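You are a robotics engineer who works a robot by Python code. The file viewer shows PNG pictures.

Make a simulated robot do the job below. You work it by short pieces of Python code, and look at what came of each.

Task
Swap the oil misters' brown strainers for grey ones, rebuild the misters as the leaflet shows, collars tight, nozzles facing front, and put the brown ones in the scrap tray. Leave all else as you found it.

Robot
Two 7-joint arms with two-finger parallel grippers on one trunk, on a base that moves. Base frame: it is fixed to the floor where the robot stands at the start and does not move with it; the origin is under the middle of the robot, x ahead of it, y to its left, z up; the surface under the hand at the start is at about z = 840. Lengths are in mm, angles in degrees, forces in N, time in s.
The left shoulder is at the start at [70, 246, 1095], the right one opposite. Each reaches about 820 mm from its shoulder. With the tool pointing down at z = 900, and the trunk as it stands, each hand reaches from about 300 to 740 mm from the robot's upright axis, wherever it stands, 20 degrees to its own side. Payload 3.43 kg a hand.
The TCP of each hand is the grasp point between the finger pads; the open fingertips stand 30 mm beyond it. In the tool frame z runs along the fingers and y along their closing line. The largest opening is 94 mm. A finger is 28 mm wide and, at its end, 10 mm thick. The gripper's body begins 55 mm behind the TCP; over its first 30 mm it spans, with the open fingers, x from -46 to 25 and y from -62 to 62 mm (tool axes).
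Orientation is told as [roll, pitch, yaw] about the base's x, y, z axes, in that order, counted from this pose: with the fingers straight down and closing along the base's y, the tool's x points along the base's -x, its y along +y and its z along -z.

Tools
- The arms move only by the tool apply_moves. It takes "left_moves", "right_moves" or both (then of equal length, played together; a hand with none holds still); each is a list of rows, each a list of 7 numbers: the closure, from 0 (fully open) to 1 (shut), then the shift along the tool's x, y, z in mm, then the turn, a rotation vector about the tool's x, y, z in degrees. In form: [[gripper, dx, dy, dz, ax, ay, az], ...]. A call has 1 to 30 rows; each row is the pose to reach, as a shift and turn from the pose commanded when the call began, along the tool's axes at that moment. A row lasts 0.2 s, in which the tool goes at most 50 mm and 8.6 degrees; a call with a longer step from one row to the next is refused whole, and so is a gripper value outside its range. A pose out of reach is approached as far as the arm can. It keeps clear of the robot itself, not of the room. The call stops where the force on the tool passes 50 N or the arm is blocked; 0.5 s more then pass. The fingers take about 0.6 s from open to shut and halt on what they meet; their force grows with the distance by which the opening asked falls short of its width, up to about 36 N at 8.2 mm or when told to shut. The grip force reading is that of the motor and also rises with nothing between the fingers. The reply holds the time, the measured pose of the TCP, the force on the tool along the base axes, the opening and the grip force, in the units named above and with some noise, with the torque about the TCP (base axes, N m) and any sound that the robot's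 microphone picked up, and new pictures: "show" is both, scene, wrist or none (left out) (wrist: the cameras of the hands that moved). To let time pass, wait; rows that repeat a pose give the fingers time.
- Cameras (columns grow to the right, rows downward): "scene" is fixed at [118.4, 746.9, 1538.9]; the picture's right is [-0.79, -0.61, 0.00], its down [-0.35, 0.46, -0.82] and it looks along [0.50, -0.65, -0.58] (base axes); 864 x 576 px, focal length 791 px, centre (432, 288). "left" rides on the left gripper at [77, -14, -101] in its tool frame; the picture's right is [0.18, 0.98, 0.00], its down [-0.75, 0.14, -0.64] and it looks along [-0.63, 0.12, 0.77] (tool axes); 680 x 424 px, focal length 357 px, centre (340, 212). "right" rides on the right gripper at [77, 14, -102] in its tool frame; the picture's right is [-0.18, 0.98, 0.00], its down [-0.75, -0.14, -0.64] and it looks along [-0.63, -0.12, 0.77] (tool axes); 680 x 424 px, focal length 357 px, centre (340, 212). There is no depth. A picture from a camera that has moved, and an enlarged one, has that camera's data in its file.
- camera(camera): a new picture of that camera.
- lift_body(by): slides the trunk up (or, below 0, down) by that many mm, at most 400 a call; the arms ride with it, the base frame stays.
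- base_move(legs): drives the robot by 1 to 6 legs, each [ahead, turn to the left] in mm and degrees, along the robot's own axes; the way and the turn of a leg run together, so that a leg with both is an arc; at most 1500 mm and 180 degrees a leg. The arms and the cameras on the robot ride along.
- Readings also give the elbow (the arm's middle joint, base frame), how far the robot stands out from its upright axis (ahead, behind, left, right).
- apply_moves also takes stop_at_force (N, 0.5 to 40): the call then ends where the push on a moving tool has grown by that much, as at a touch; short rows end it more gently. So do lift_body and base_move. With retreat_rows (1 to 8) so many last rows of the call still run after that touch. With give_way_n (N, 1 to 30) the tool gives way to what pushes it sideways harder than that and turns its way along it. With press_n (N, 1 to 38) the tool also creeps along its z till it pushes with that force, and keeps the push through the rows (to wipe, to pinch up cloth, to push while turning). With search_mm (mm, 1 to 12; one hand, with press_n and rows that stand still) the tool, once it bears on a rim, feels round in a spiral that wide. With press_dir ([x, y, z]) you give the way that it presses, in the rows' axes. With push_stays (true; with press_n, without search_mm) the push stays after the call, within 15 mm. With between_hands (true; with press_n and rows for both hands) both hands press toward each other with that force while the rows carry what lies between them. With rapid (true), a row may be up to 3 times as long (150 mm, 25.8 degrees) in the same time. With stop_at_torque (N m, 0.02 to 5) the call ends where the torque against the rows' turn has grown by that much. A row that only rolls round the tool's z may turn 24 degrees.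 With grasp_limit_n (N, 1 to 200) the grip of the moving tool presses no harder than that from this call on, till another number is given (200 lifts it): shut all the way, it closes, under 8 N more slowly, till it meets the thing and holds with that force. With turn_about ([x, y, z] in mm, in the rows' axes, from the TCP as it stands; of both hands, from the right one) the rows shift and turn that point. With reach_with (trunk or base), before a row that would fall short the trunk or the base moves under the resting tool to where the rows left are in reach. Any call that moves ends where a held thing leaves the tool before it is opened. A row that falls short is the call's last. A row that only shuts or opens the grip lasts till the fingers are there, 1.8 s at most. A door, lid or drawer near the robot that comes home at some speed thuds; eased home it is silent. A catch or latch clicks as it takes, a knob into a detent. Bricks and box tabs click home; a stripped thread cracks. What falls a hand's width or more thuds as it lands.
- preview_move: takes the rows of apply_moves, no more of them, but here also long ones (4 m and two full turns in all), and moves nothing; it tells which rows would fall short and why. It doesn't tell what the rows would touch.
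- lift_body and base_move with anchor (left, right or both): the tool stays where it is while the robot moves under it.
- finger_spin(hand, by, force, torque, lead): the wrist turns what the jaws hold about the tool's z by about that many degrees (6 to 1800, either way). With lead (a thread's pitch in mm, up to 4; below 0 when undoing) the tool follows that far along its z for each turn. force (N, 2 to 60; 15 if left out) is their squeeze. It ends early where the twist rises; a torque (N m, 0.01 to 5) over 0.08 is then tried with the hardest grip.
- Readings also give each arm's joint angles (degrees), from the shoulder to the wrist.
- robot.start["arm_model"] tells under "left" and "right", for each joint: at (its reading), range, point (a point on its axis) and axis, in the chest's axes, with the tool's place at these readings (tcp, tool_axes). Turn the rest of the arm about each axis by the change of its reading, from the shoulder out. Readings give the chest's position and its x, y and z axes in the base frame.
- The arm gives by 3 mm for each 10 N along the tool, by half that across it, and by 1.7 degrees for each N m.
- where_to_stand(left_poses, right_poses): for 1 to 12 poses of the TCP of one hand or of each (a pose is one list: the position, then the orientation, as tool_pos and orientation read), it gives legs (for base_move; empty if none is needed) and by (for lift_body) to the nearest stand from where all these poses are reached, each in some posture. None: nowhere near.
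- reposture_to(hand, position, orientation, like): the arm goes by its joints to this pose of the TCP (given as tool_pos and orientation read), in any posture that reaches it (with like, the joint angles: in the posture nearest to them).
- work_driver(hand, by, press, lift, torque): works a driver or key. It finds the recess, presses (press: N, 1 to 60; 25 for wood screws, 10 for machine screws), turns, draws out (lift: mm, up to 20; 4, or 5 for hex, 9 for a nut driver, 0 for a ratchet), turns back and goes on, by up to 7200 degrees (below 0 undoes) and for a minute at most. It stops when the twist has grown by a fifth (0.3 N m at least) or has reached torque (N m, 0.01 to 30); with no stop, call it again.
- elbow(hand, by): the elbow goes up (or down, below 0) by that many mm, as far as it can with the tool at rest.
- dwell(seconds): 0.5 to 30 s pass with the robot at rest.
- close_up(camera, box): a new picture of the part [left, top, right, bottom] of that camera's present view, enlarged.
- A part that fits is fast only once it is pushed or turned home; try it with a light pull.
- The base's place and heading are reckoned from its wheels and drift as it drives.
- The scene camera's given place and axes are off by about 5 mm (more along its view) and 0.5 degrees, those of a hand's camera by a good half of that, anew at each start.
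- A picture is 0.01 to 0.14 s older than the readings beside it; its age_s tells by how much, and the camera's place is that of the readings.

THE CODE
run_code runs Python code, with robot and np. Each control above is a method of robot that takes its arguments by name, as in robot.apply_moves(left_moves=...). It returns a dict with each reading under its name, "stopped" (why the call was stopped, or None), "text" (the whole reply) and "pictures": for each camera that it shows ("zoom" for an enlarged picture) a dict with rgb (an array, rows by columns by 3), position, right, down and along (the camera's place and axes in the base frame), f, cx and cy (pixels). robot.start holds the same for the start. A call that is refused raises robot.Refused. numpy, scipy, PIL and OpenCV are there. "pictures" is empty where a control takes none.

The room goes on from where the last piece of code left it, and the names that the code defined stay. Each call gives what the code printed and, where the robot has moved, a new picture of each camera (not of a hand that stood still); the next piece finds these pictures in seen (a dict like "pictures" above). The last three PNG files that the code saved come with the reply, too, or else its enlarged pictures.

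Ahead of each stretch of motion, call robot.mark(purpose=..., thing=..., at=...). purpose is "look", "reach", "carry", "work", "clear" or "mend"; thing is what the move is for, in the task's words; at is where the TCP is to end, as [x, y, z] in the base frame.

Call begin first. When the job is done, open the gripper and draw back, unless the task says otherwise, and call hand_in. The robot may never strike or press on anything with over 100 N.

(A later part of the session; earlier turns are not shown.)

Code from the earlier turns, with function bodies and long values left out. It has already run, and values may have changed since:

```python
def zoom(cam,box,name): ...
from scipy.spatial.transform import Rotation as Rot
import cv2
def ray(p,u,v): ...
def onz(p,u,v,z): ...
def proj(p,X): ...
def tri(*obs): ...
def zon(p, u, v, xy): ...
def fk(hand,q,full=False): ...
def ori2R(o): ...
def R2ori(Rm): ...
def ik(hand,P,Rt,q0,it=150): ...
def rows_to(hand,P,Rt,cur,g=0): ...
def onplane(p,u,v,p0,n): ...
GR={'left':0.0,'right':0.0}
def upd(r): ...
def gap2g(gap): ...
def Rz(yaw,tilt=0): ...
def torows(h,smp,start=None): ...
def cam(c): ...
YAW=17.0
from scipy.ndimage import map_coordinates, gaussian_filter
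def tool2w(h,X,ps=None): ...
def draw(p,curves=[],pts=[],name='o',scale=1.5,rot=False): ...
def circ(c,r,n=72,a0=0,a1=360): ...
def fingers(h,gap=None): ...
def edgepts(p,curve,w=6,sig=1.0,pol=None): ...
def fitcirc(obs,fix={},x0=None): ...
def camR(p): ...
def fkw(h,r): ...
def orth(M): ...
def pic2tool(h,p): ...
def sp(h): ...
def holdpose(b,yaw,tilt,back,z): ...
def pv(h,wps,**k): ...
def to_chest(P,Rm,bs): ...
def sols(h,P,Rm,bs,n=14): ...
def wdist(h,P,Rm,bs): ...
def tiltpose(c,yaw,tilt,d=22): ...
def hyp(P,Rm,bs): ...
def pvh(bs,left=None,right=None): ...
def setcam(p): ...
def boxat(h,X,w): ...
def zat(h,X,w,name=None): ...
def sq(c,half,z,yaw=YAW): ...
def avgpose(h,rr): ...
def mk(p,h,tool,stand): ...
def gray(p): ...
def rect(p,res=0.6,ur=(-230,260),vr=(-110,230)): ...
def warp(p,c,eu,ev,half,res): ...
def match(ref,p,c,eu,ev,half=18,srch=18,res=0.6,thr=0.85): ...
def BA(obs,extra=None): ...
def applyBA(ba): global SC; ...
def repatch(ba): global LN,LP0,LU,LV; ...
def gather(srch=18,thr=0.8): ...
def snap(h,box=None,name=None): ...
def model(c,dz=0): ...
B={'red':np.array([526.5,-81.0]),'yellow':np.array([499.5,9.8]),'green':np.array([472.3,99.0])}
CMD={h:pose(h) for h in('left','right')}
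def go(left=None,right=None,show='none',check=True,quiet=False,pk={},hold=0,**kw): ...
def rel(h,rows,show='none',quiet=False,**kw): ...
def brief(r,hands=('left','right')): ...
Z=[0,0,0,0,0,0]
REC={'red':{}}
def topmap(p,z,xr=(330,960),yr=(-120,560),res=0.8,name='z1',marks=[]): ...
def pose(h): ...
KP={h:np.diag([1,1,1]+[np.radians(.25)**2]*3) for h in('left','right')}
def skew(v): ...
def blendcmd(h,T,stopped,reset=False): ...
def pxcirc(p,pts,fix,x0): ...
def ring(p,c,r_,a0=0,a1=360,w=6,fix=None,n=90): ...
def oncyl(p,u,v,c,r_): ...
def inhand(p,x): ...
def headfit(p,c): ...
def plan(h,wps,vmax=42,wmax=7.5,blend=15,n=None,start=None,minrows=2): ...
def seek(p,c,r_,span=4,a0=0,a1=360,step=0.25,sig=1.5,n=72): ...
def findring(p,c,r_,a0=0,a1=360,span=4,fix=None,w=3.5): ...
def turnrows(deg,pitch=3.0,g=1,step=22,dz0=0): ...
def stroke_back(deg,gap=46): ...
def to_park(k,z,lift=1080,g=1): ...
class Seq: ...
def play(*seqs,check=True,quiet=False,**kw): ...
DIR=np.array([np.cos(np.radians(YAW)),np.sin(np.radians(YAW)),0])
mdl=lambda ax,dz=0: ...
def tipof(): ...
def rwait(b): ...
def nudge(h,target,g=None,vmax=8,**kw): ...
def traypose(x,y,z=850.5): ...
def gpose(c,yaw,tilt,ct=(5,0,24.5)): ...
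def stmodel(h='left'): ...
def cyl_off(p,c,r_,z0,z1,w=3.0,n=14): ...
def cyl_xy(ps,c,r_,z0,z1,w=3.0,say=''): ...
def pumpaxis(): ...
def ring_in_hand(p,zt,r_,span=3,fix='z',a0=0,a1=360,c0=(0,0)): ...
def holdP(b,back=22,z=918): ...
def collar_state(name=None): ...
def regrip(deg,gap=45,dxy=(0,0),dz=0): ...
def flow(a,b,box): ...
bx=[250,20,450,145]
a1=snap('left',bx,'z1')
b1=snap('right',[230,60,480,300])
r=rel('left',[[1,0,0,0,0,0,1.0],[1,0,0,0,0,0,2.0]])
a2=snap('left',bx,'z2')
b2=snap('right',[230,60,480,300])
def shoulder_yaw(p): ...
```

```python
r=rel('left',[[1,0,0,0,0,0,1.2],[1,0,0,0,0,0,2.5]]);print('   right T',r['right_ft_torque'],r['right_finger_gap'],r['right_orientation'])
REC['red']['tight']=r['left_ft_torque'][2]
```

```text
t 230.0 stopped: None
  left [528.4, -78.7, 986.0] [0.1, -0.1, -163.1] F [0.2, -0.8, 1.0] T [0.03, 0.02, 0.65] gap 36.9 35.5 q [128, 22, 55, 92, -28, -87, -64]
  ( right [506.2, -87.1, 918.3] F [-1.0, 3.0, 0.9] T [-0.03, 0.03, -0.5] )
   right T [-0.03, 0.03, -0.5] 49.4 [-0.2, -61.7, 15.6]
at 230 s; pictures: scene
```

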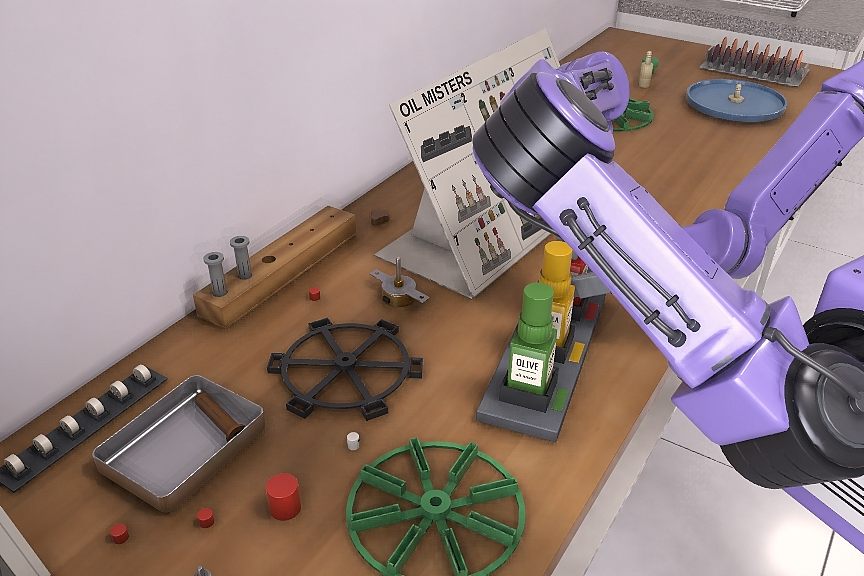

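```python
robot.mark(purpose='clear',thing='red mister collar',at=[*B['red'],1060])
g=gap2g(48);r=rel('left',[[g]+Z,[g,0,0,0,0,0,-1.5]],quiet=True);brief(r)
CMD['left']=pose('left');KP['left']=np.diag([1,1,1]+[np.radians(.25)**2]*3)
zl=zat('left',np.r_[B['red'],990],130);a,x,m=ring_in_hand(zl,pose('left')[0][2]-981.3,13.5,fix='z');print('boss',x,m)
xs,m,e=findring(zl,np.r_[x[:2],1000],1.3,span=2);print('stem top',xs,m)
xp,m,e=findring(zl,np.r_[x[:2],986.3],6.1,a0=100,a1=290,span=2);print('pump',xp,m)
draw(zl,[circ(q[:3],q[3]) for q in(x,xs,xp)],name='z1')
hp=REC['red']['head_park'][0];p,_=CMD['left']
L=Seq('left').mv((np.r_[p[:2],1065],Rz(-145),g),([570,60,1095],Rz(-95),gap2g(40)),(np.r_[hp[:2]+[0,-25],1010],Rz(-20),gap2g(30)),(np.r_[hp[:2],930],Rz(12),gap2g(28)),(np.r_[hp[:2],902],Rz(YAW),gap2g(28)),wmax=8.2)
robot.mark(purpose='reach',thing='red mister spray head',at=L.cur[0].tolist())
r=play(L)
zl=zat('left',np.r_[hp[:2],855],120);x,m,e=findring(zl,np.r_[hp[:2],857],6.85,fix={'z':857});print('head',x,m,inhand(zl,x),fitcirc([(zl,e)],{'r':6.85},x));draw(zl,[circ(x[:3],x[3])],name='z2')
print('parked in hand',ring_in_hand(REC['red']['head_parkpic'],20.6,6.85,fix='r'))
```

```text
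t 231.2 stopped: None
  left [528.6, -78.9, 985.6] [0.1, -0.1, -163.1] F [-0.9, -0.1, 0.3] T [-0.01, -0.04, -0.04] gap 47.9 0.1 q [128, 22, 55, 92, -28, -87, -64]
  right [506.5, -87.5, 918.2] [-0.2, -62.0, 16.4] F [0.4, 0.0, 0.9] T [0.01, -0.03, 0.02] gap 49.4 35.7 q [115, 16, 54, 119, -148, -55, 129]
boss [527.22 -79.81 981.3   13.59] 0.022869579477356794
stem top [ 527.84  -79.78 1000.      1.28] 0.009173685537372744
pump [527.2  -80.14 986.3    6.12] 0.058230779488399165
PREVIEW left hand would fall short: row 25 (row 25: joint 7 at its end (1 is at the shoulder); short by 1.0 mm and 98.0 degrees; another posture of the arm reaches the last pose; with reach_with the robot looks for a place from which the rows are in reach)
Traceback (most recent call last):
  File "code75", line 12, in <module>
    r=play(L)
  File "code47", line 14, in play
    if t.strip()!='every row is in reach': print('PREVIEW',t);raise Exception('not in reach')
                                                              ^^^^^^^^^^^^^^^^^^^^^^^^^^^^^^^
Exception: not in reach
at 231 s; pictures: scene, left, z1.png
```

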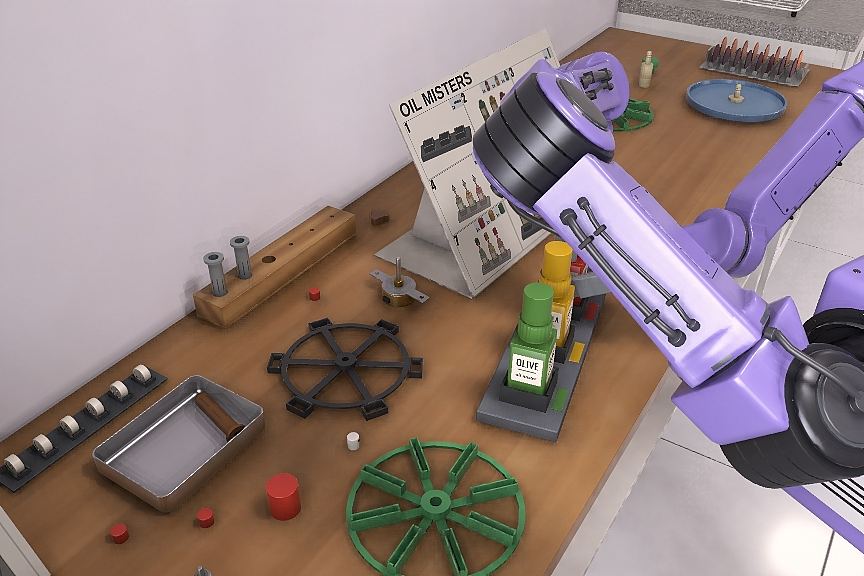

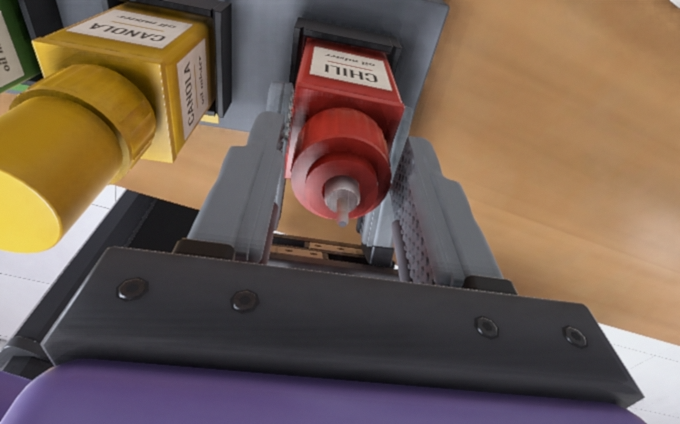

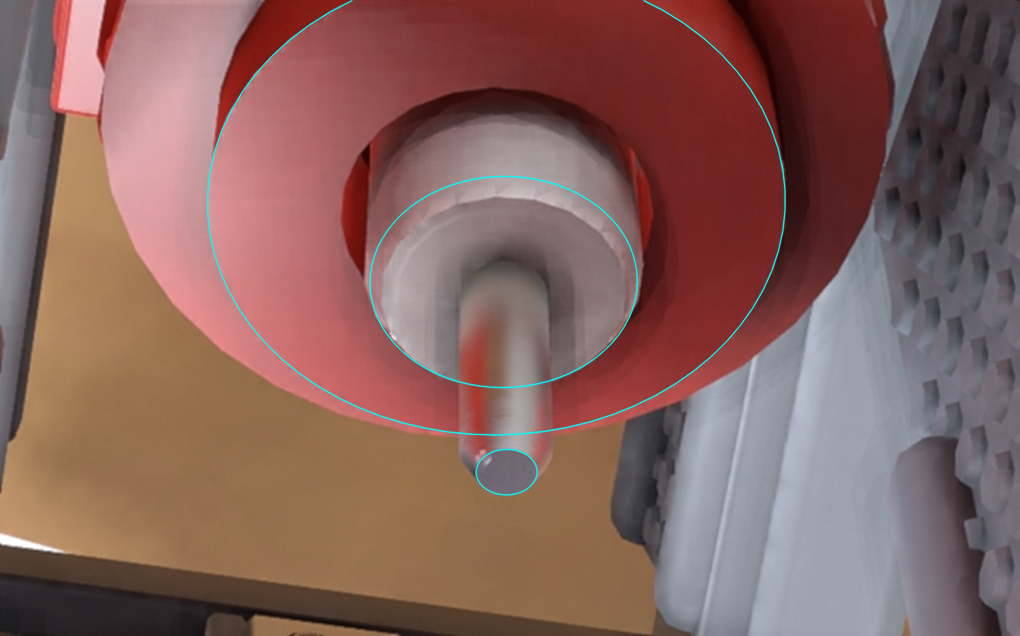

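```python
def torows(h,smp,start=None):
    p0,R0_=start if start is not None else pose(h);out=[];prev=np.zeros(3)
    for p,Rm,g in smp:
        v=np.degrees(Rot.from_matrix(R0_.T@Rm).as_rotvec());n=np.linalg.norm(v)
        if n>90:
            v2=v*(n-360)/n
            if np.linalg.norm(v2-prev)<np.linalg.norm(v-prev): v=v2
        prev=v;out.append([float(g)]+[float(x) for x in R0_.T@(p-p0)]+[float(x) for x in v])
    return out
STEM={'red':np.array([527.7,-79.9])}
r=play(L)
zl=zat('left',np.r_[hp[:2],855],120);x,m,e=findring(zl,np.r_[hp[:2],857],6.85,fix={'z':857});print('head',x,m,inhand(zl,x),fitcirc([(zl,e)],{'r':6.85},x));draw(zl,[circ(x[:3],x[3])],name='z2')
print('parked in hand',ring_in_hand(REC['red']['head_parkpic'],20.6,6.85,fix='r'))
```

```text
t 236.6 stopped: None
  left [591.5, 288.1, 901.7] [0.2, 0.1, 17.1] F [0.2, 0.5, 0.2] T [0.01, 0.0, 0.02] gap 28.9 0.0 q [164, 63, 0, 106, -46, -80, 75]
  elbows [318.1, 445.0, 1209.5] [234.9, -383.4, 1201.7]
head [593.17 287.89 857.     6.9 ] 0.022690399601459355 [-1.98 -1.06 45.09] (array([592.65, 287.62, 858.09,   6.85]), 0.022621077434543224)
parked in hand (array([ 0.1 , -0.92, 19.96]), array([592.44, 287.34, 857.64,   6.85]), 0.020873391065680647)
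at 237 s; pictures: scene, left, z2.png
```

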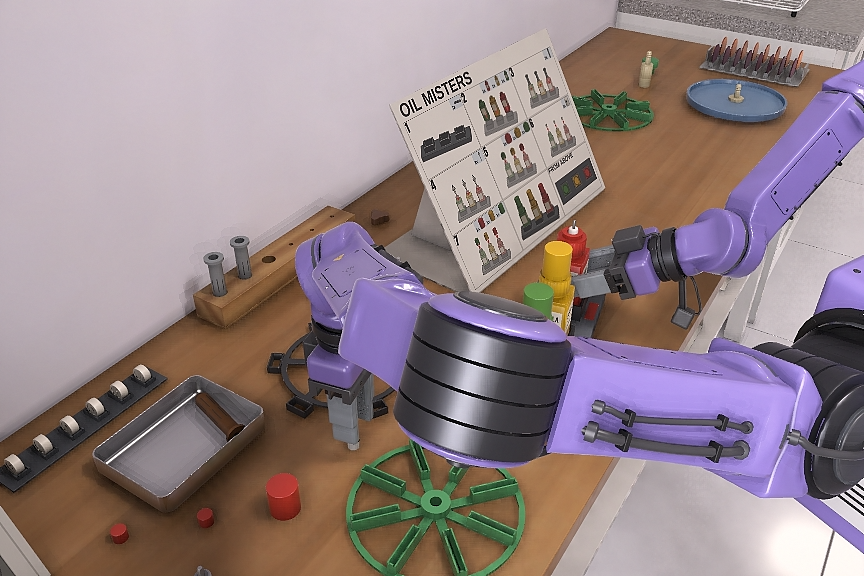

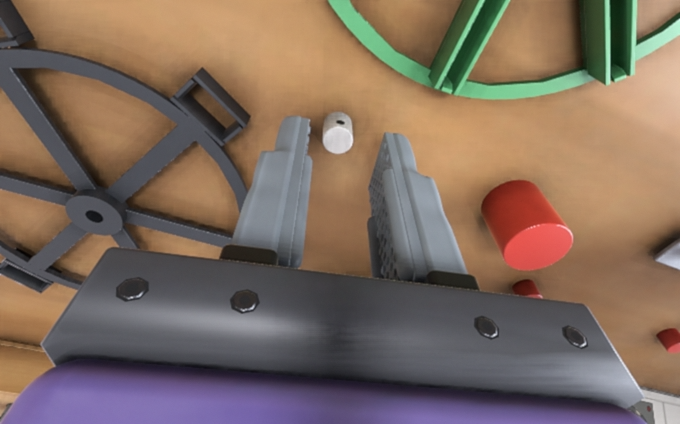

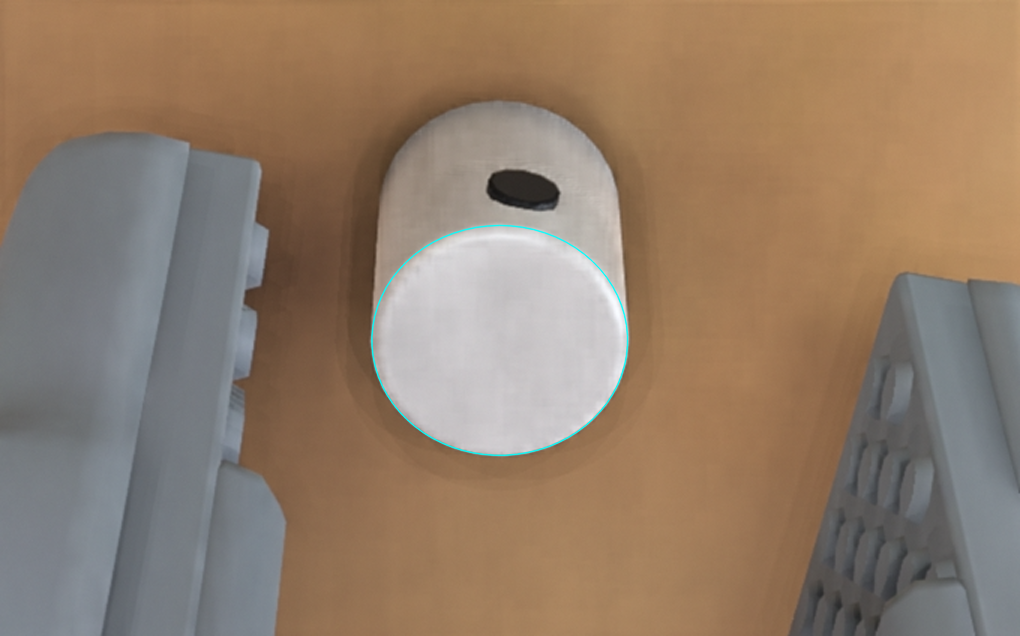

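```python
robot.mark(purpose='reach',thing='red mister spray head',at=[593,287.8,877.5])
r=play(Seq('left').mv((np.array([593.0,287.8,877.3]),Rz(YAW),gap2g(24)),vmax=12))
HB=boxat('left',tool2w('left',[0,0,28]),120)
zh=snap('left',HB);a,x,m=ring_in_hand(zh,20.5,6.9,fix='z');print('head before grip',a,x,m)
r=rel('left',[[1]+Z],grasp_limit_n=24)
zh2=snap('left',HB,'z1')
def nozzle_px(p):
    gq=gray(p).astype(float);sub=gq[60:260,250:450];th=0.5*(np.percentile(sub,1)+np.median(gq[200:300,320:390]))*0.8
    n,lab,st,cen=cv2.connectedComponentsWithStats((sub<th).astype(np.uint8))
    ok=[i for i in range(1,n) if 500<st[i,4]<2500 and 35<st[i,2]<75 and 18<st[i,3]<50]
    return [cen[i]+[250.5,60.5] for i in ok]
print(nozzle_px(zh),nozzle_px(zh2),nozzle_px(REC['red']['headpic']),nozzle_px(REC['red']['headpic2']))
p,_=CMD['left']
L=Seq('left').mv((np.r_[p[:2],930],Rz(YAW),1),([585,200,1075],Rz(YAW),1),([565,50,1095],Rz(YAW),1),(np.r_[STEM['red']+[3,10],1085],Rz(YAW),1),(np.r_[STEM['red'],1044],Rz(YAW),1))
robot.mark(purpose='carry',thing='red mister spray head',at=L.cur[0].tolist())
r=play(L)
zl=zat('left',np.r_[B['red'],998],120,'z2');zs_=zat('scene',np.r_[B['red'],1000],100,'z3')
```

```text
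t 238.0 stopped: None
  left [593.2, 288.3, 878.7] [-0.2, 0.0, 17.1] F [0.5, -0.2, -1.3] T [0.03, 0.02, 0.0] gap 24.5 0.0 q [159, 65, 2, 105, -49, -77, 74]
  elbows [326.3, 445.4, 1202.2] [232.1, -385.7, 1199.2]
head before grip [-0.15  0.58 20.5 ] [593.6  288.04 858.03   6.86] 0.029846918715957127
t 239.2 stopped: None
  left [593.3, 288.4, 878.8] [-0.3, 0.0, 17.1] F [-0.4, -0.9, 0.0] T [-0.01, -0.01, -0.02] gap 12.6 21.5 q [159, 65, 2, 105, -49, -77, 74]
[array([367.84, 155.34])] [array([356.53, 153.95])] [array([331.6 , 161.82])] [array([348.44, 156.13])]
t 242.9 stopped: None
  left [528.9, -78.6, 1043.8] [0.1, 0.0, 16.9] F [-0.1, -0.5, 0.8] T [0.0, 0.01, 0.02] gap 12.6 21.4 q [147, 9, 36, 89, -4, -83, 99]
  elbows [345.8, 189.6, 1326.9] [234.5, -382.7, 1199.2]
at 243 s; pictures: scene, left, z1.png, z2.png, z3.png
```

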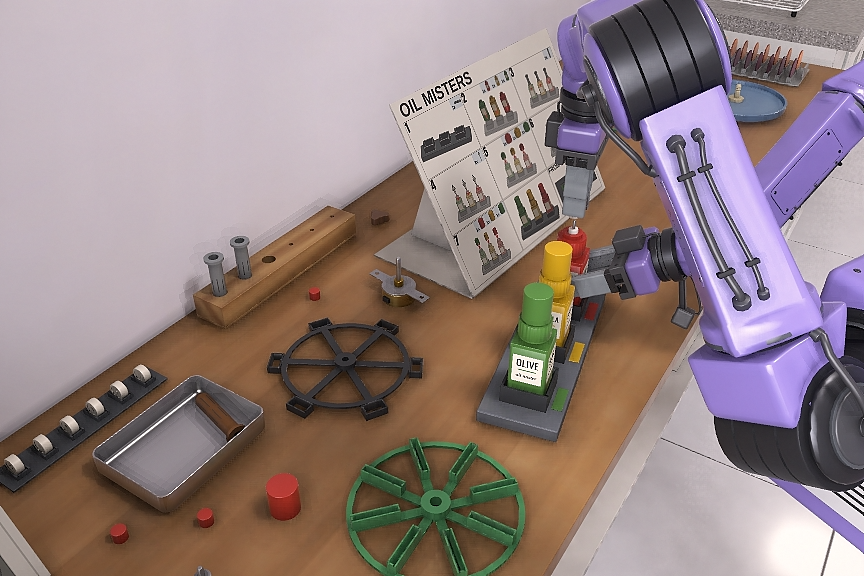

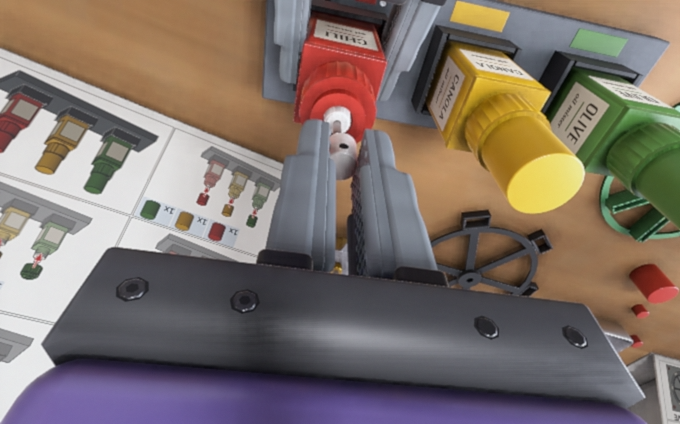

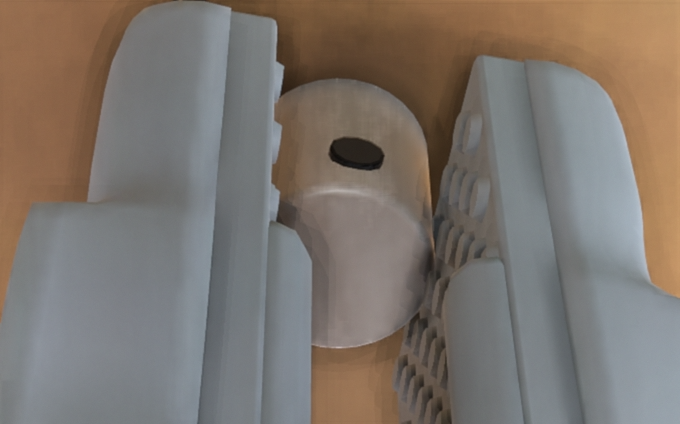

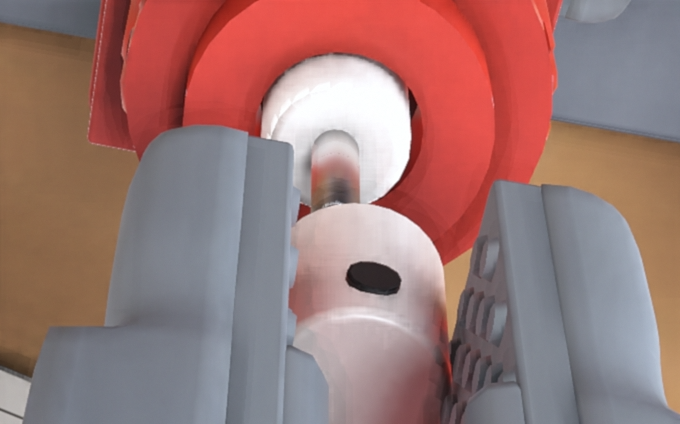

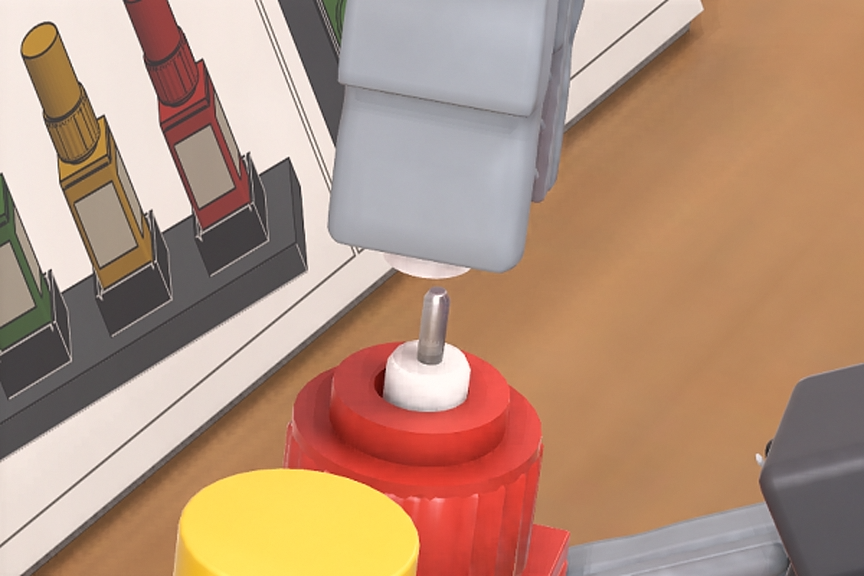

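```python
def stem_err(zl,zs_,hih=(-0.15,0.0)):
    hd=tool2w('left',[hih[0],hih[1],37]);o1=cyl_off(zl,B[cur],1.95,988.5,992.5,w=3);o2=cyl_off(zs_,B[cur],1.95,990,997,w=3)
    xb,m,e=findring(zl,np.r_[B[cur],981.3],13.5,a0=110,a1=280,span=2.5)
    st=np.array(B[cur])+np.linalg.solve(np.array([o1[0],o2[0]]),[o1[1],o2[1]])
    print('head',hd,'stem',st,'dr',o1[2],o2[2],'boss',xb,m)
    return st-hd[:2],hd,xb
cur='red'
err,hd,xb=stem_err(zl,zs_);print(err,CMD['left'][0])
draw(zs_,[circ(hd,7),circ(xb[:3],13.5)],name='z3',scale=1)
```

```text
head [ 528.37  -78.48 1007.13] stem [528.   -80.52] dr 0.040000000000000036 0.020000000000000018 boss [529.21 -79.55 981.3   13.64] 0.02459930809117239
[-0.37 -2.04] [ 527.88  -79.5  1044.12]
at 243 s; pictures: z3.png
```

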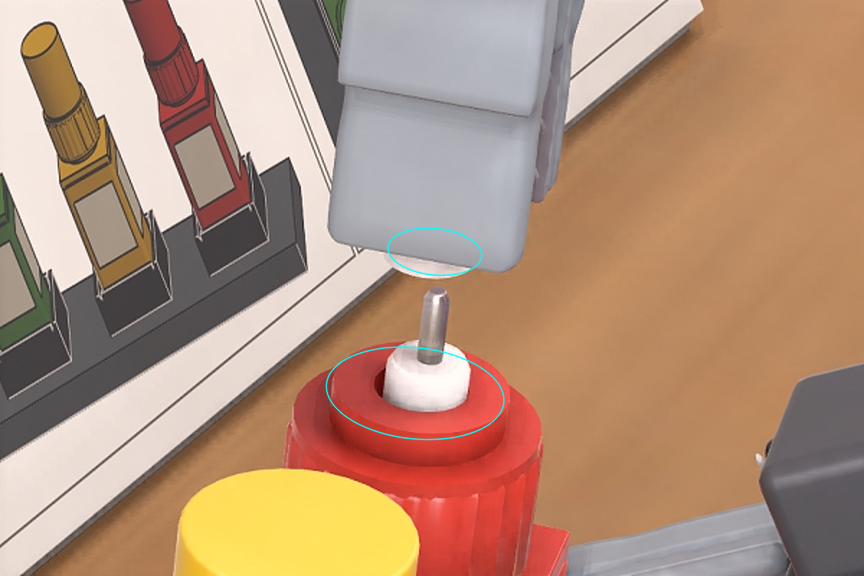

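```python
def head_err(name=None):
    zl=zat('left',np.r_[B[cur],998],120,name);zs_=zat('scene',np.r_[B[cur],1000],100)
    hd=tool2w('left',[-0.15,0,37]);v=hd[:2]-SC[0][:2];a=np.degrees(np.arctan2(-v[1],-v[0]))
    c=seek(zs_,hd,6.95,span=3,a0=a-55,a1=a+55,step=.15);e=edgepts(zs_,circ(c,6.95,40,a-55,a+55),w=2.5);xh,m=fitcirc([(zs_,e)],{'z':hd[2],'r':6.95},np.r_[c,6.95])
    o1=cyl_off(zl,B[cur],1.95,988,990.5,w=3);o2=cyl_off(zs_,B[cur],1.95,989,995,w=3)
    e1=o1[1]-o1[0]@(hd[:2]-B[cur]);e2=o2[1]-o2[0]@(xh[:2]-B[cur])
    err=np.linalg.solve(np.array([o1[0],o2[0]]),[e1,e2]);print('  err',err,'left/scene',round(e1,2),round(e2,2),'fit',round(m,3),o1[2],o2[2],'head z',hd[2])
    draw(zs_,[circ(xh[:3],6.95)],name='z3',scale=1);return err
err=head_err()
Pc,Rc=CMD['left'];Pm=pose('left')[0]
tgt=np.r_[(Pm[:2]+Pc[:2])/2+err,1039.3]
robot.mark(purpose='carry',thing='red mister spray head',at=tgt.tolist())
r=play(Seq('left').mv((tgt,Rc,1),vmax=3))
err=head_err('z2')
```

```text
err [-1.11 -2.43] left/scene -1.63 -2.07 fit 0.033 0.040000000000000036 0.020000000000000018 head z 1007.1311009925585
t 243.6 stopped: None
  left [526.1, -81.2, 1039.6] [0.1, 0.0, 17.1] F [-0.9, 0.3, -0.8] T [0.02, 0.0, 0.01] gap 12.6 21.6 q [147, 8, 36, 89, -4, -82, 99]
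  elbows [349.3, 191.0, 1323.9] [234.5, -382.7, 1199.2]
  err [-0.92  2.54] left/scene 2.67 0.29 fit 0.019 -0.10000000000000009 0.020000000000000018 head z 1002.5154889391736
at 244 s; pictures: scene, left, z2.png, z3.png
```

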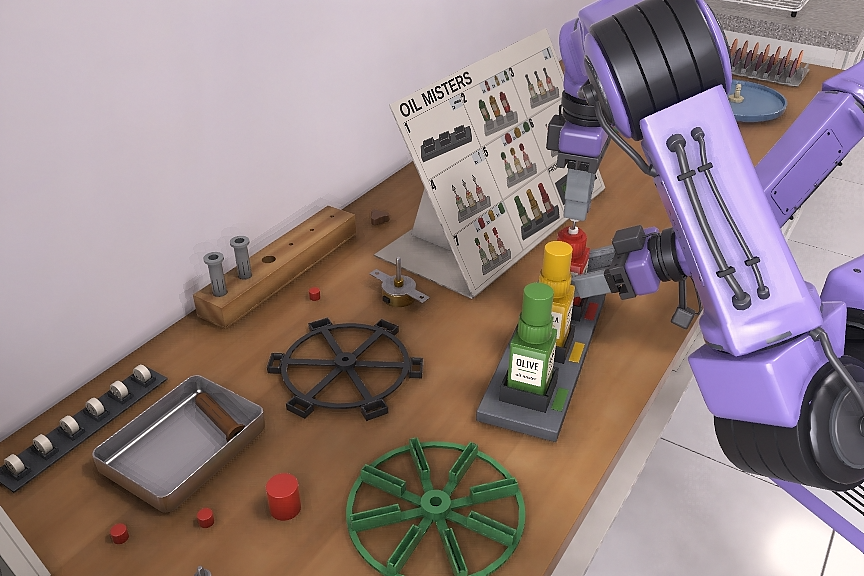

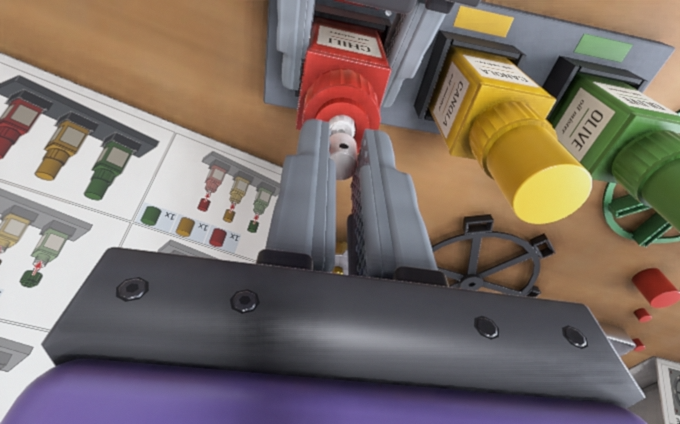

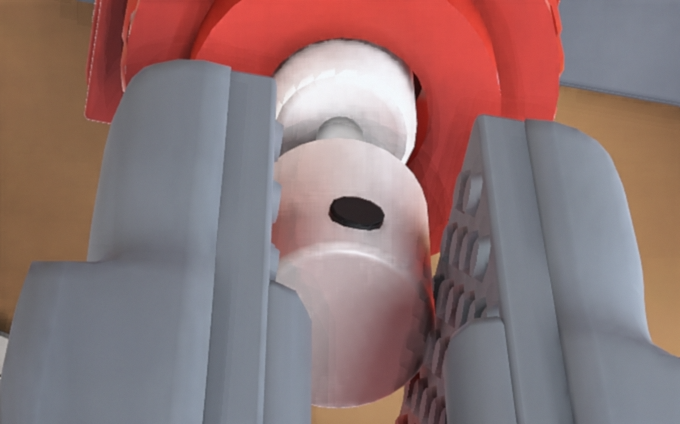

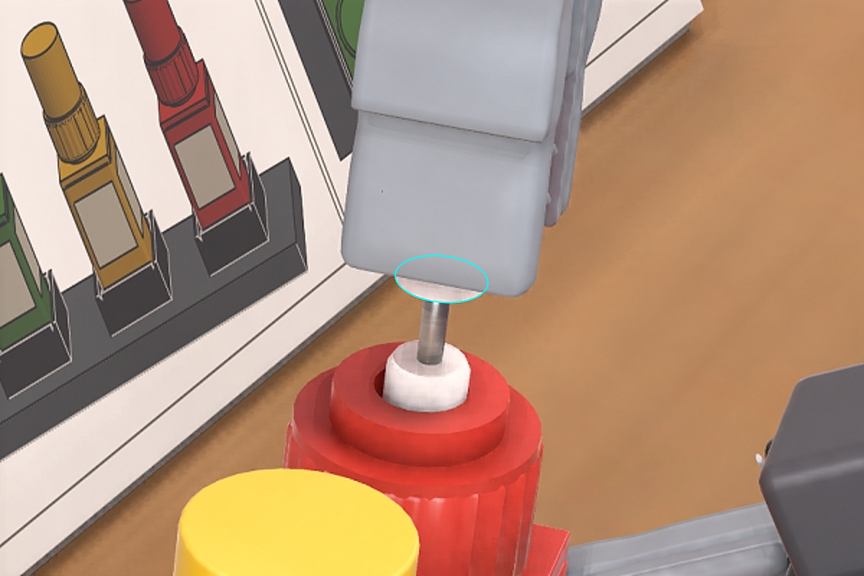

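```python
zl=zat('left',np.r_[B[cur],998],120)
hd=tool2w('left',[-0.15,0,37]);ax=tool2w('left',[-0.15,0,pose('left')[0][2]-987.3])
draw(zl,[circ(ax,1.95),circ(ax-[0,0,.8],6.15),circ(hd,6.95),circ(ax-[0,0,5.5],6.15)],name='z1',scale=1.8)
```

```text
at 244 s; pictures: z1.png
```

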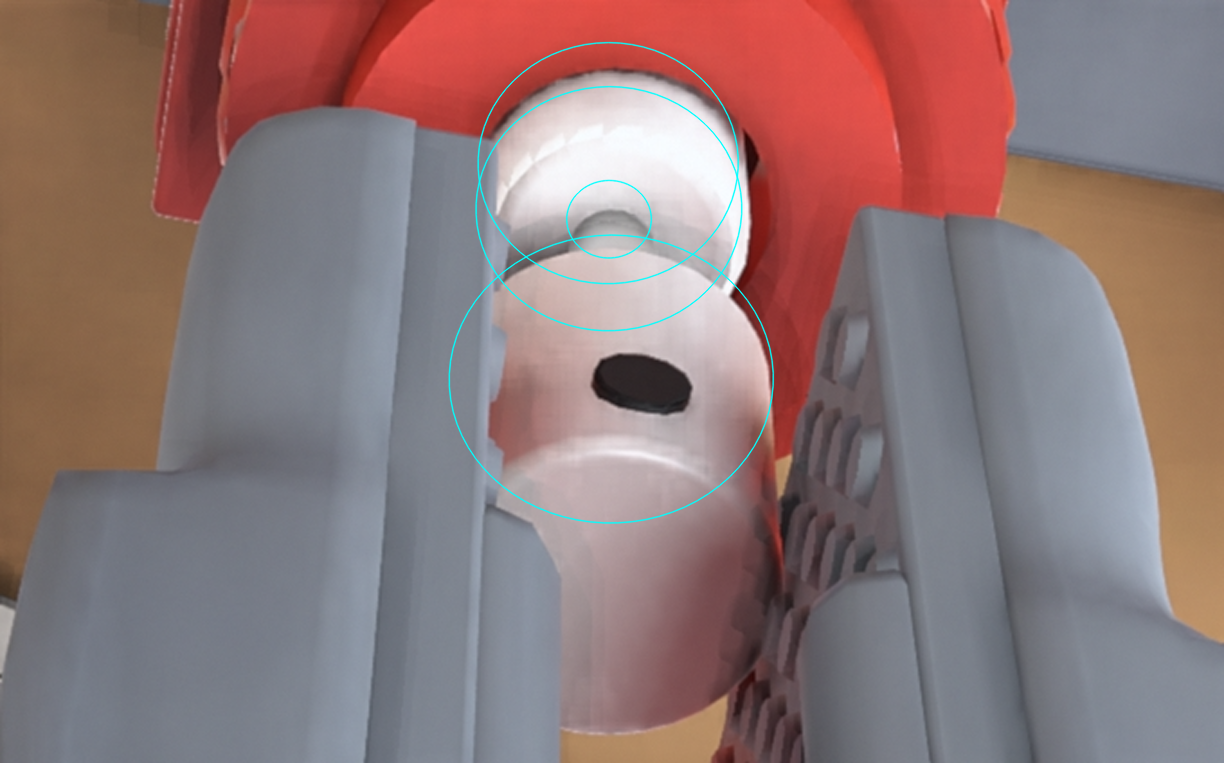

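```python
robot.mark(purpose='work',thing='red mister spray head',at=[*B['red'],1029])
r=rel('left',[[1,-0.3*min(1,d/2),0.3*min(1,d/2),d,0,0,0] for d in np.arange(1.5,18.1,1.5)],stop_at_force=14);brief(r,['right'])
zl=snap('left',HB,'z1');zs_=zat('scene',np.r_[B['red'],1000],100,'z3');print(nozzle_px(zl))
```

```text
t 246.8 stopped: stopped in row 12 (left hand): the force on the tool changed by as much as was asked; the commanded pose now lies on the row's line, as far along as the tool got
  left [527.5, -80.6, 1028.8] [0.1, -0.1, 17.1] F [0.5, 2.2, 1.7] T [0.04, -0.05, 0.01] gap 12.6 21.6 q [146, 8, 36, 90, -4, -80, 99]
  | heard: snap
  | stopped in row 12 (left hand): the force on the tool changed by as much as was asked; the commanded pose now lies on the row's line, as far along as the tool got
t 246.8 stopped: stopped in row 12 (left hand): the force on the tool changed by as much as was asked; the commanded pose now lies on the row's line, as far along as the tool got
  ( left [527.5, -80.6, 1028.8] F [0.5, 2.2, 1.7] T [0.04, -0.05, 0.01] )
  right [506.2, -87.6, 918.2] [0.1, -61.9, 16.3] F [-0.3, -1.3, 0.7] T [0.04, 0.01, -0.01] gap 49.4 35.9 q [115, 16, 54, 119, -148, -55, 129]
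  | heard: snap
  | stopped in row 12 (left hand): the force on the tool changed by as much as was asked; the commanded pose now lies on the row's line, as far along as the tool got
[array([356.51, 154.14])]
at 247 s; pictures: scene, left, z1.png, z3.png
```

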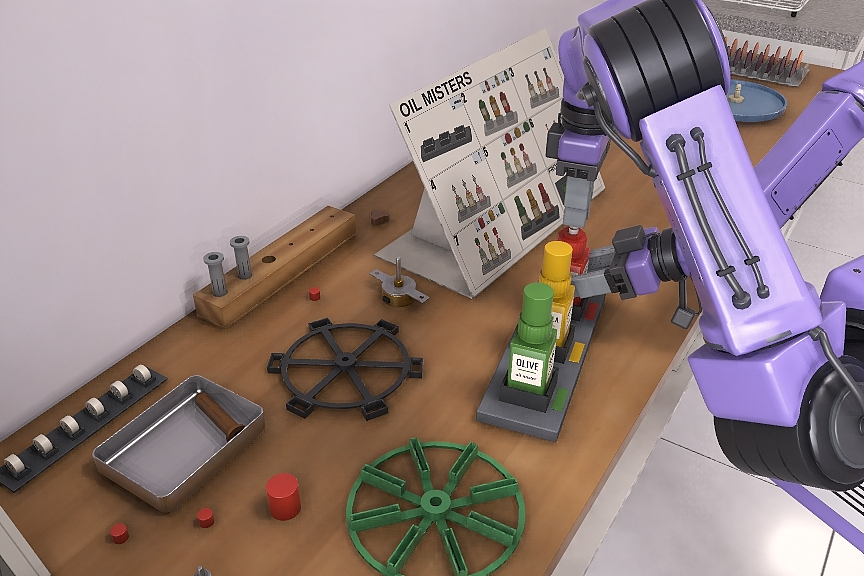

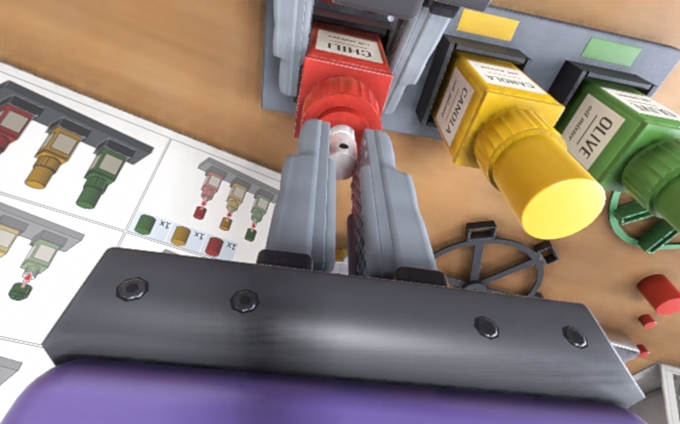

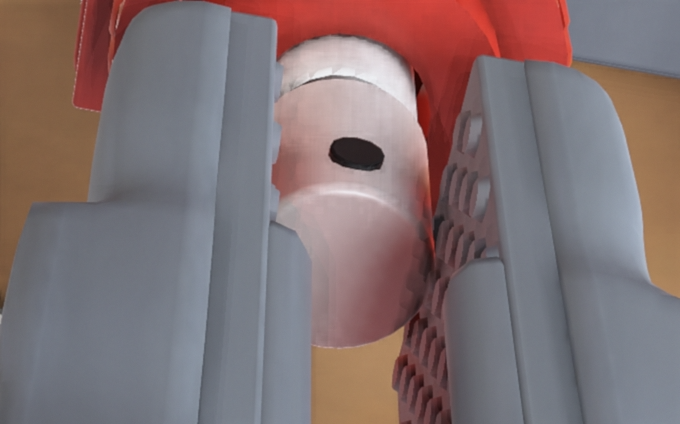

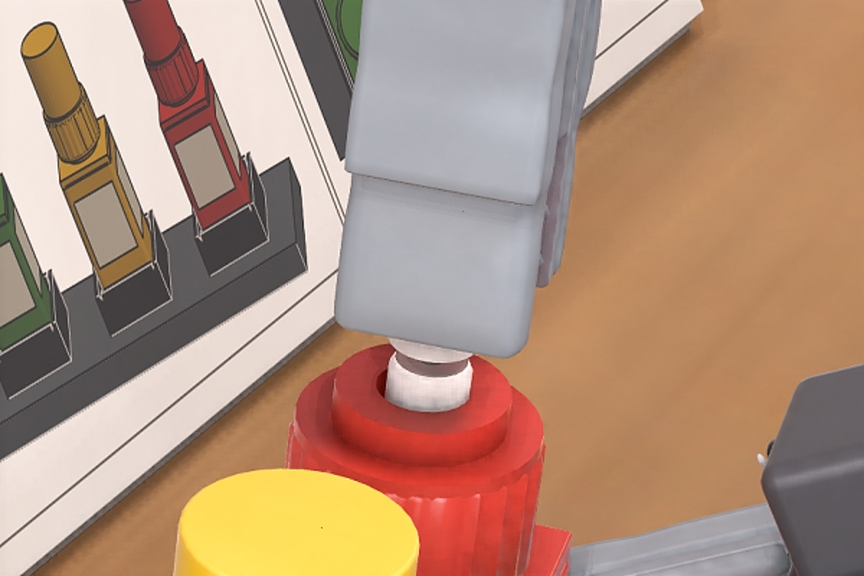

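```python
r=rel('left',[[1,0,0,-1.2,0,0,0],[1,0,0,-2.4,0,0,0],[1,0,0,-2.4,0,0,0],[1,0,0,-2.4,0,0,0]]);brief(r,['right']);print(r.get('left_mean force'))
zl2=snap('left',HB,'z1');print('pump body shift in hand',flow(zl,zl2,(285,25,420,100)))
```

```text
t 247.7 stopped: None
  left [527.0, -81.0, 1028.5] [0.0, 0.1, 17.1] F [0.5, -0.4, -4.0] T [0.01, 0.0, 0.01] gap 12.6 21.6 q [146, 8, 36, 90, -4, -80, 98]
  ( right [506.4, -87.7, 918.7] F [-1.1, 0.3, 2.8] T [0.0, -0.06, 0.06] )
t 247.7 stopped: None
  ( left [527.0, -81.0, 1028.5] F [0.5, -0.4, -4.0] T [0.01, 0.0, 0.01] )
  right [506.4, -87.7, 918.7] [-0.2, -62.1, 16.7] F [-1.1, 0.3, 2.8] T [0.0, -0.06, 0.06] gap 49.4 36.6 q [115, 16, 54, 119, -149, -55, 129]
[0.61, -0.02, -3.24]
pump body shift in hand (0.994, array([-0.23, -0.99], dtype=float32))
at 248 s; pictures: scene, z1.png
```

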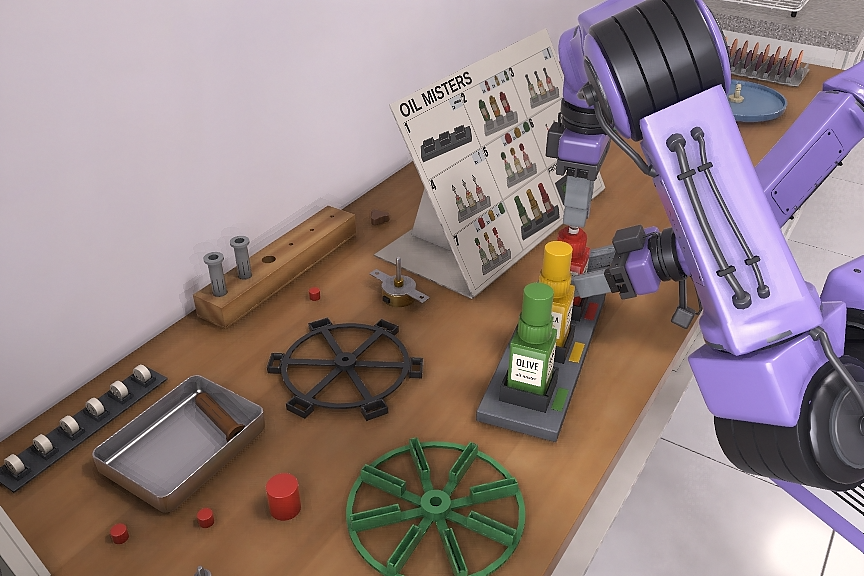

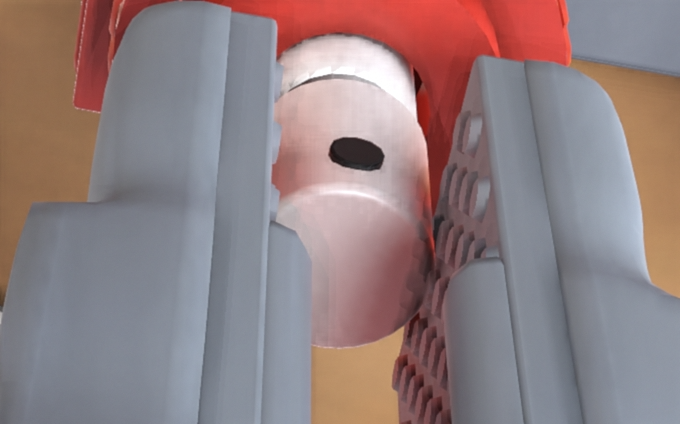

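```python
def nozzle_dir(p,b):
    x,m,e=findring(p,np.r_[B[b],1008.3],6.9,span=3)
    gq=gaussian_filter(gray(p).astype(float),1);u,v=proj(p,x[:3]-[0,0,5]-7*DIR);l,t=int(u)-90,max(0,int(v)-45)
    sub=gq[t:int(v)+45,l:int(u)+90];n,lab,st,cen=cv2.connectedComponentsWithStats((sub<0.45*np.percentile(sub,75)).astype(np.uint8))
    i=min([i for i in range(1,n) if st[i,4]>200],key=lambda i:np.linalg.norm(cen[i]+[l,t]-[u,v]));q=cen[i]+[l+.5,t+.5]
    nz=oncyl(p,*q,x,7.3);a=np.degrees(np.arctan2(*(nz[:2]-x[:2])[::-1]))%360
    print('  head top',x,'nozzle',nz,'faces',round(a,1),'(front is 197)');return a
robot.mark(purpose='clear',thing='red mister spray head',at=[*B['red'],1080])
g=gap2g(30);r=rel('left',[[1,0,0,1.3,0,0,0],[g,0,0,1.3,0,0,0]],quiet=True)
zl=zat('left',np.r_[B['red'],1000],120,'z1');nozzle_dir(zl,'red')
def fetch(k,xy,z,gap,yaw0=YAW):
    p,_=CMD['left'];g0=GR['left']
    return Seq('left').mv((np.r_[p[:2],1075],Rz(yaw0),g0),([p[0]+45,max(p[1]+130,120),1090],Rz(YAW),gap2g(gap)),(np.r_[xy+[0,-20],1000],Rz(YAW),gap2g(gap)),(np.r_[xy,z+45],Rz(YAW),gap2g(gap)),(np.r_[xy,z],Rz(YAW),gap2g(gap)))
cp=REC['red']['cap_park'][0]
L=fetch('cap',cp[:2],889,48)
robot.mark(purpose='reach',thing='red mister cap',at=L.cur[0].tolist())
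r=play(L)
zl=zat('left',tool2w('left',[0,0,12]),200,'z2');print('cap in hand',ring_in_hand(zl,10,16.2,span=5,fix='r'),'first',ring_in_hand(setcam(REC['red']['cappic']),10,16.2,span=3,fix='r',a0=100,a1=280))
```

```text
head top [ 526.71  -80.99 1008.3     6.88] nozzle [ 519.76  -83.22 1004.79] faces 197.8 (front is 197)
t 252.5 stopped: None
  left [589.3, 400.4, 889.4] [-0.1, -0.2, 17.1] F [0.8, -0.5, 0.1] T [0.0, -0.01, -0.03] gap 47.7 0.0 q [148, 101, 37, 99, -59, -118, 78]
  ( right [506.5, -87.8, 918.1] F [-1.3, 0.9, 3.9] T [-0.02, -0.01, 0.02] )
  elbows [268.3, 494.6, 1048.8] [231.1, -385.7, 1200.3]
cap in hand (array([-1.21, -0.57,  9.66]), array([590.52, 400.05, 879.65,  16.2 ]), 0.06047158418620846) first (array([-0.63, -0.06, 11.24]), array([ 527.32,  -79.94, 1014.61,   16.2 ]), 0.07998926145291563)
at 252 s; pictures: scene, left, z1.png, z2.png
```

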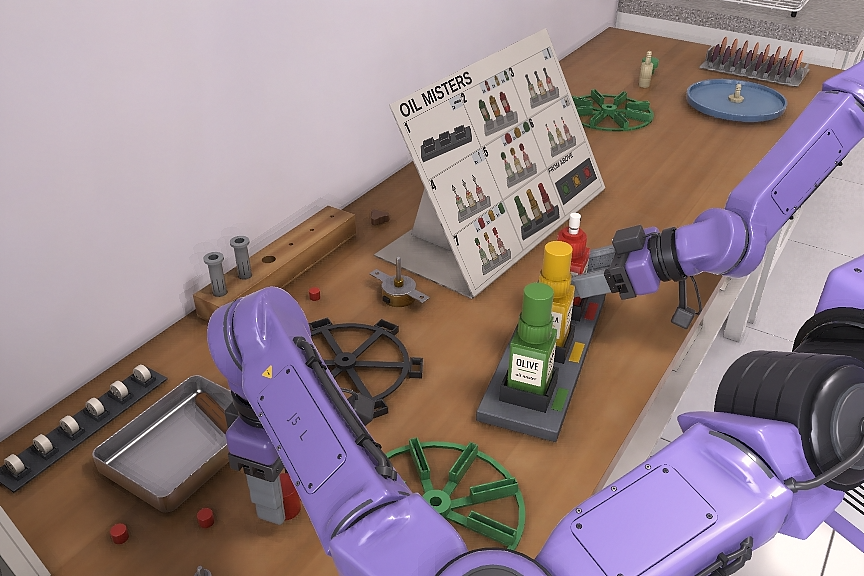

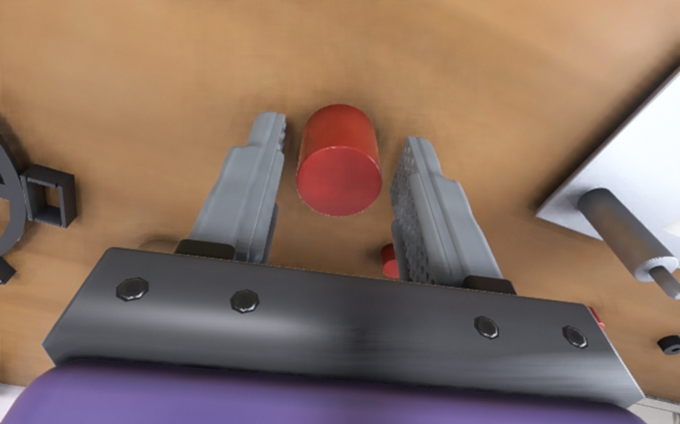

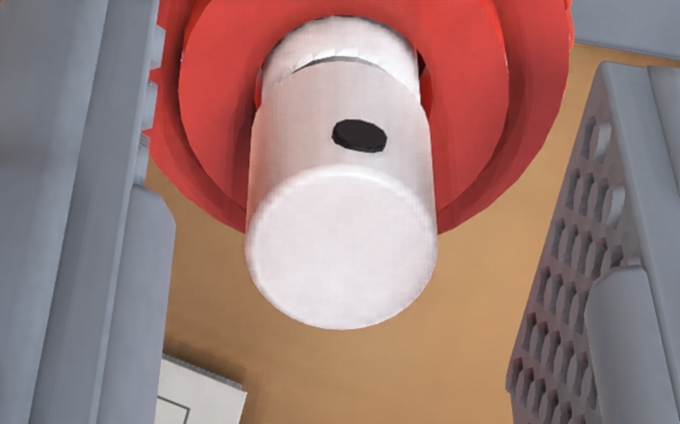

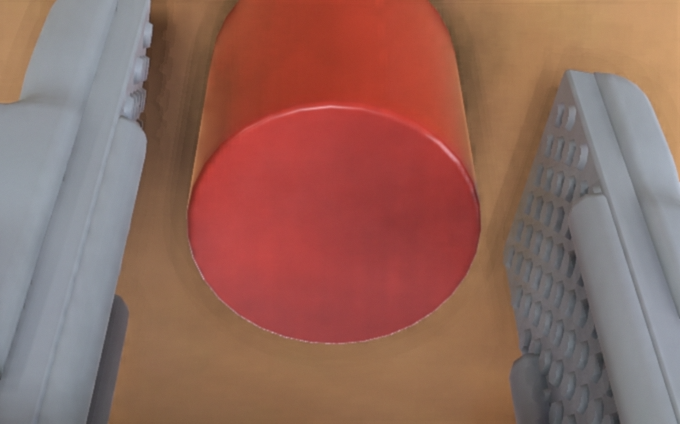

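```python
r=rel('left',[[1]+Z],grasp_limit_n=26,quiet=True)
def bring(xy,z,yaw=YAW,zs=935):
    p,_=CMD['left']
    return Seq('left').mv((np.r_[p[:2],zs],Rz(YAW),1),([p[0]-10,p[1]-110,1075],Rz(YAW),1),([xy[0]+40,max(xy[1]+110,60),1100],Rz((YAW+yaw)/2),1),(np.r_[xy+[3,10],1095],Rz(yaw),1),(np.r_[xy,1068],Rz(yaw),1),(np.r_[xy,z],Rz(yaw),1))
CIH=np.array([-1.1,0])
B['red']=np.array([527.7,-80.2])
xy=B['red']-(Rz(YAW)@np.r_[CIH,0])[:2]
L=bring(xy,1036);robot.mark(purpose='carry',thing='red mister cap',at=L.cur[0].tolist())
r=play(L)
def cap_err(name=None):
    zl=zat('left',np.r_[B[cur],985],190,name);zs_=zat('scene',np.r_[B[cur],990],100,'z3')
    cp=tool2w('left',[CIH[0],CIH[1],48])
    xc,m,e=findring(zl,np.r_[B[cur],975.3],18.95,a0=110,a1=280,span=2.5,fix={'z':975.3,'r':18.95})
    v=cp[:2]-SC[0][:2];a=np.degrees(np.arctan2(-v[1],-v[0]))
    o1=cyl_off(zs_,cp,16.2,cp[2]+1,cp[2]+8);o2=cyl_off(zs_,B[cur],19,962,972)
    print('  cap',cp,'collar (left cam)',xc,m,'err',xc[:2]-cp[:2],'| scene: cap',o1[1]+o1[0]@(cp[:2]-B[cur]),o1[2],'collar',o2[1],o2[2],'dir',o1[0])
    draw(zl,[circ(xc[:3],18.95),circ(cp,16.2)],name='z2');return xc[:2]-cp[:2]
err=cap_err()
```

```text
t 257.3 stopped: None
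  left [528.6, -79.9, 1036.6] [-0.1, -0.2, 17.1] F [0.2, 0.7, 0.7] T [0.02, 0.02, 0.0] gap 32.6 22.4 q [129, 23, 61, 90, -24, -98, 121]
  ( right [506.6, -87.8, 918.1] F [-0.8, 1.5, 3.6] T [0.01, 0.0, 0.07] )
  elbows [412.1, 233.7, 1258.0] [232.5, -385.1, 1198.8]
  cap [529.28 -80.   989.01] collar (left cam) [529.49 -80.1  975.3   18.95] 0.036142497442483545 err [ 0.21 -0.1 ] | scene: cap 0.06675612097804562 -0.040000000000000036 collar -0.3999999999999977 -0.040000000000000036 dir [0.9  0.44]
at 257 s; pictures: scene, left, z3.png, z2.png
```

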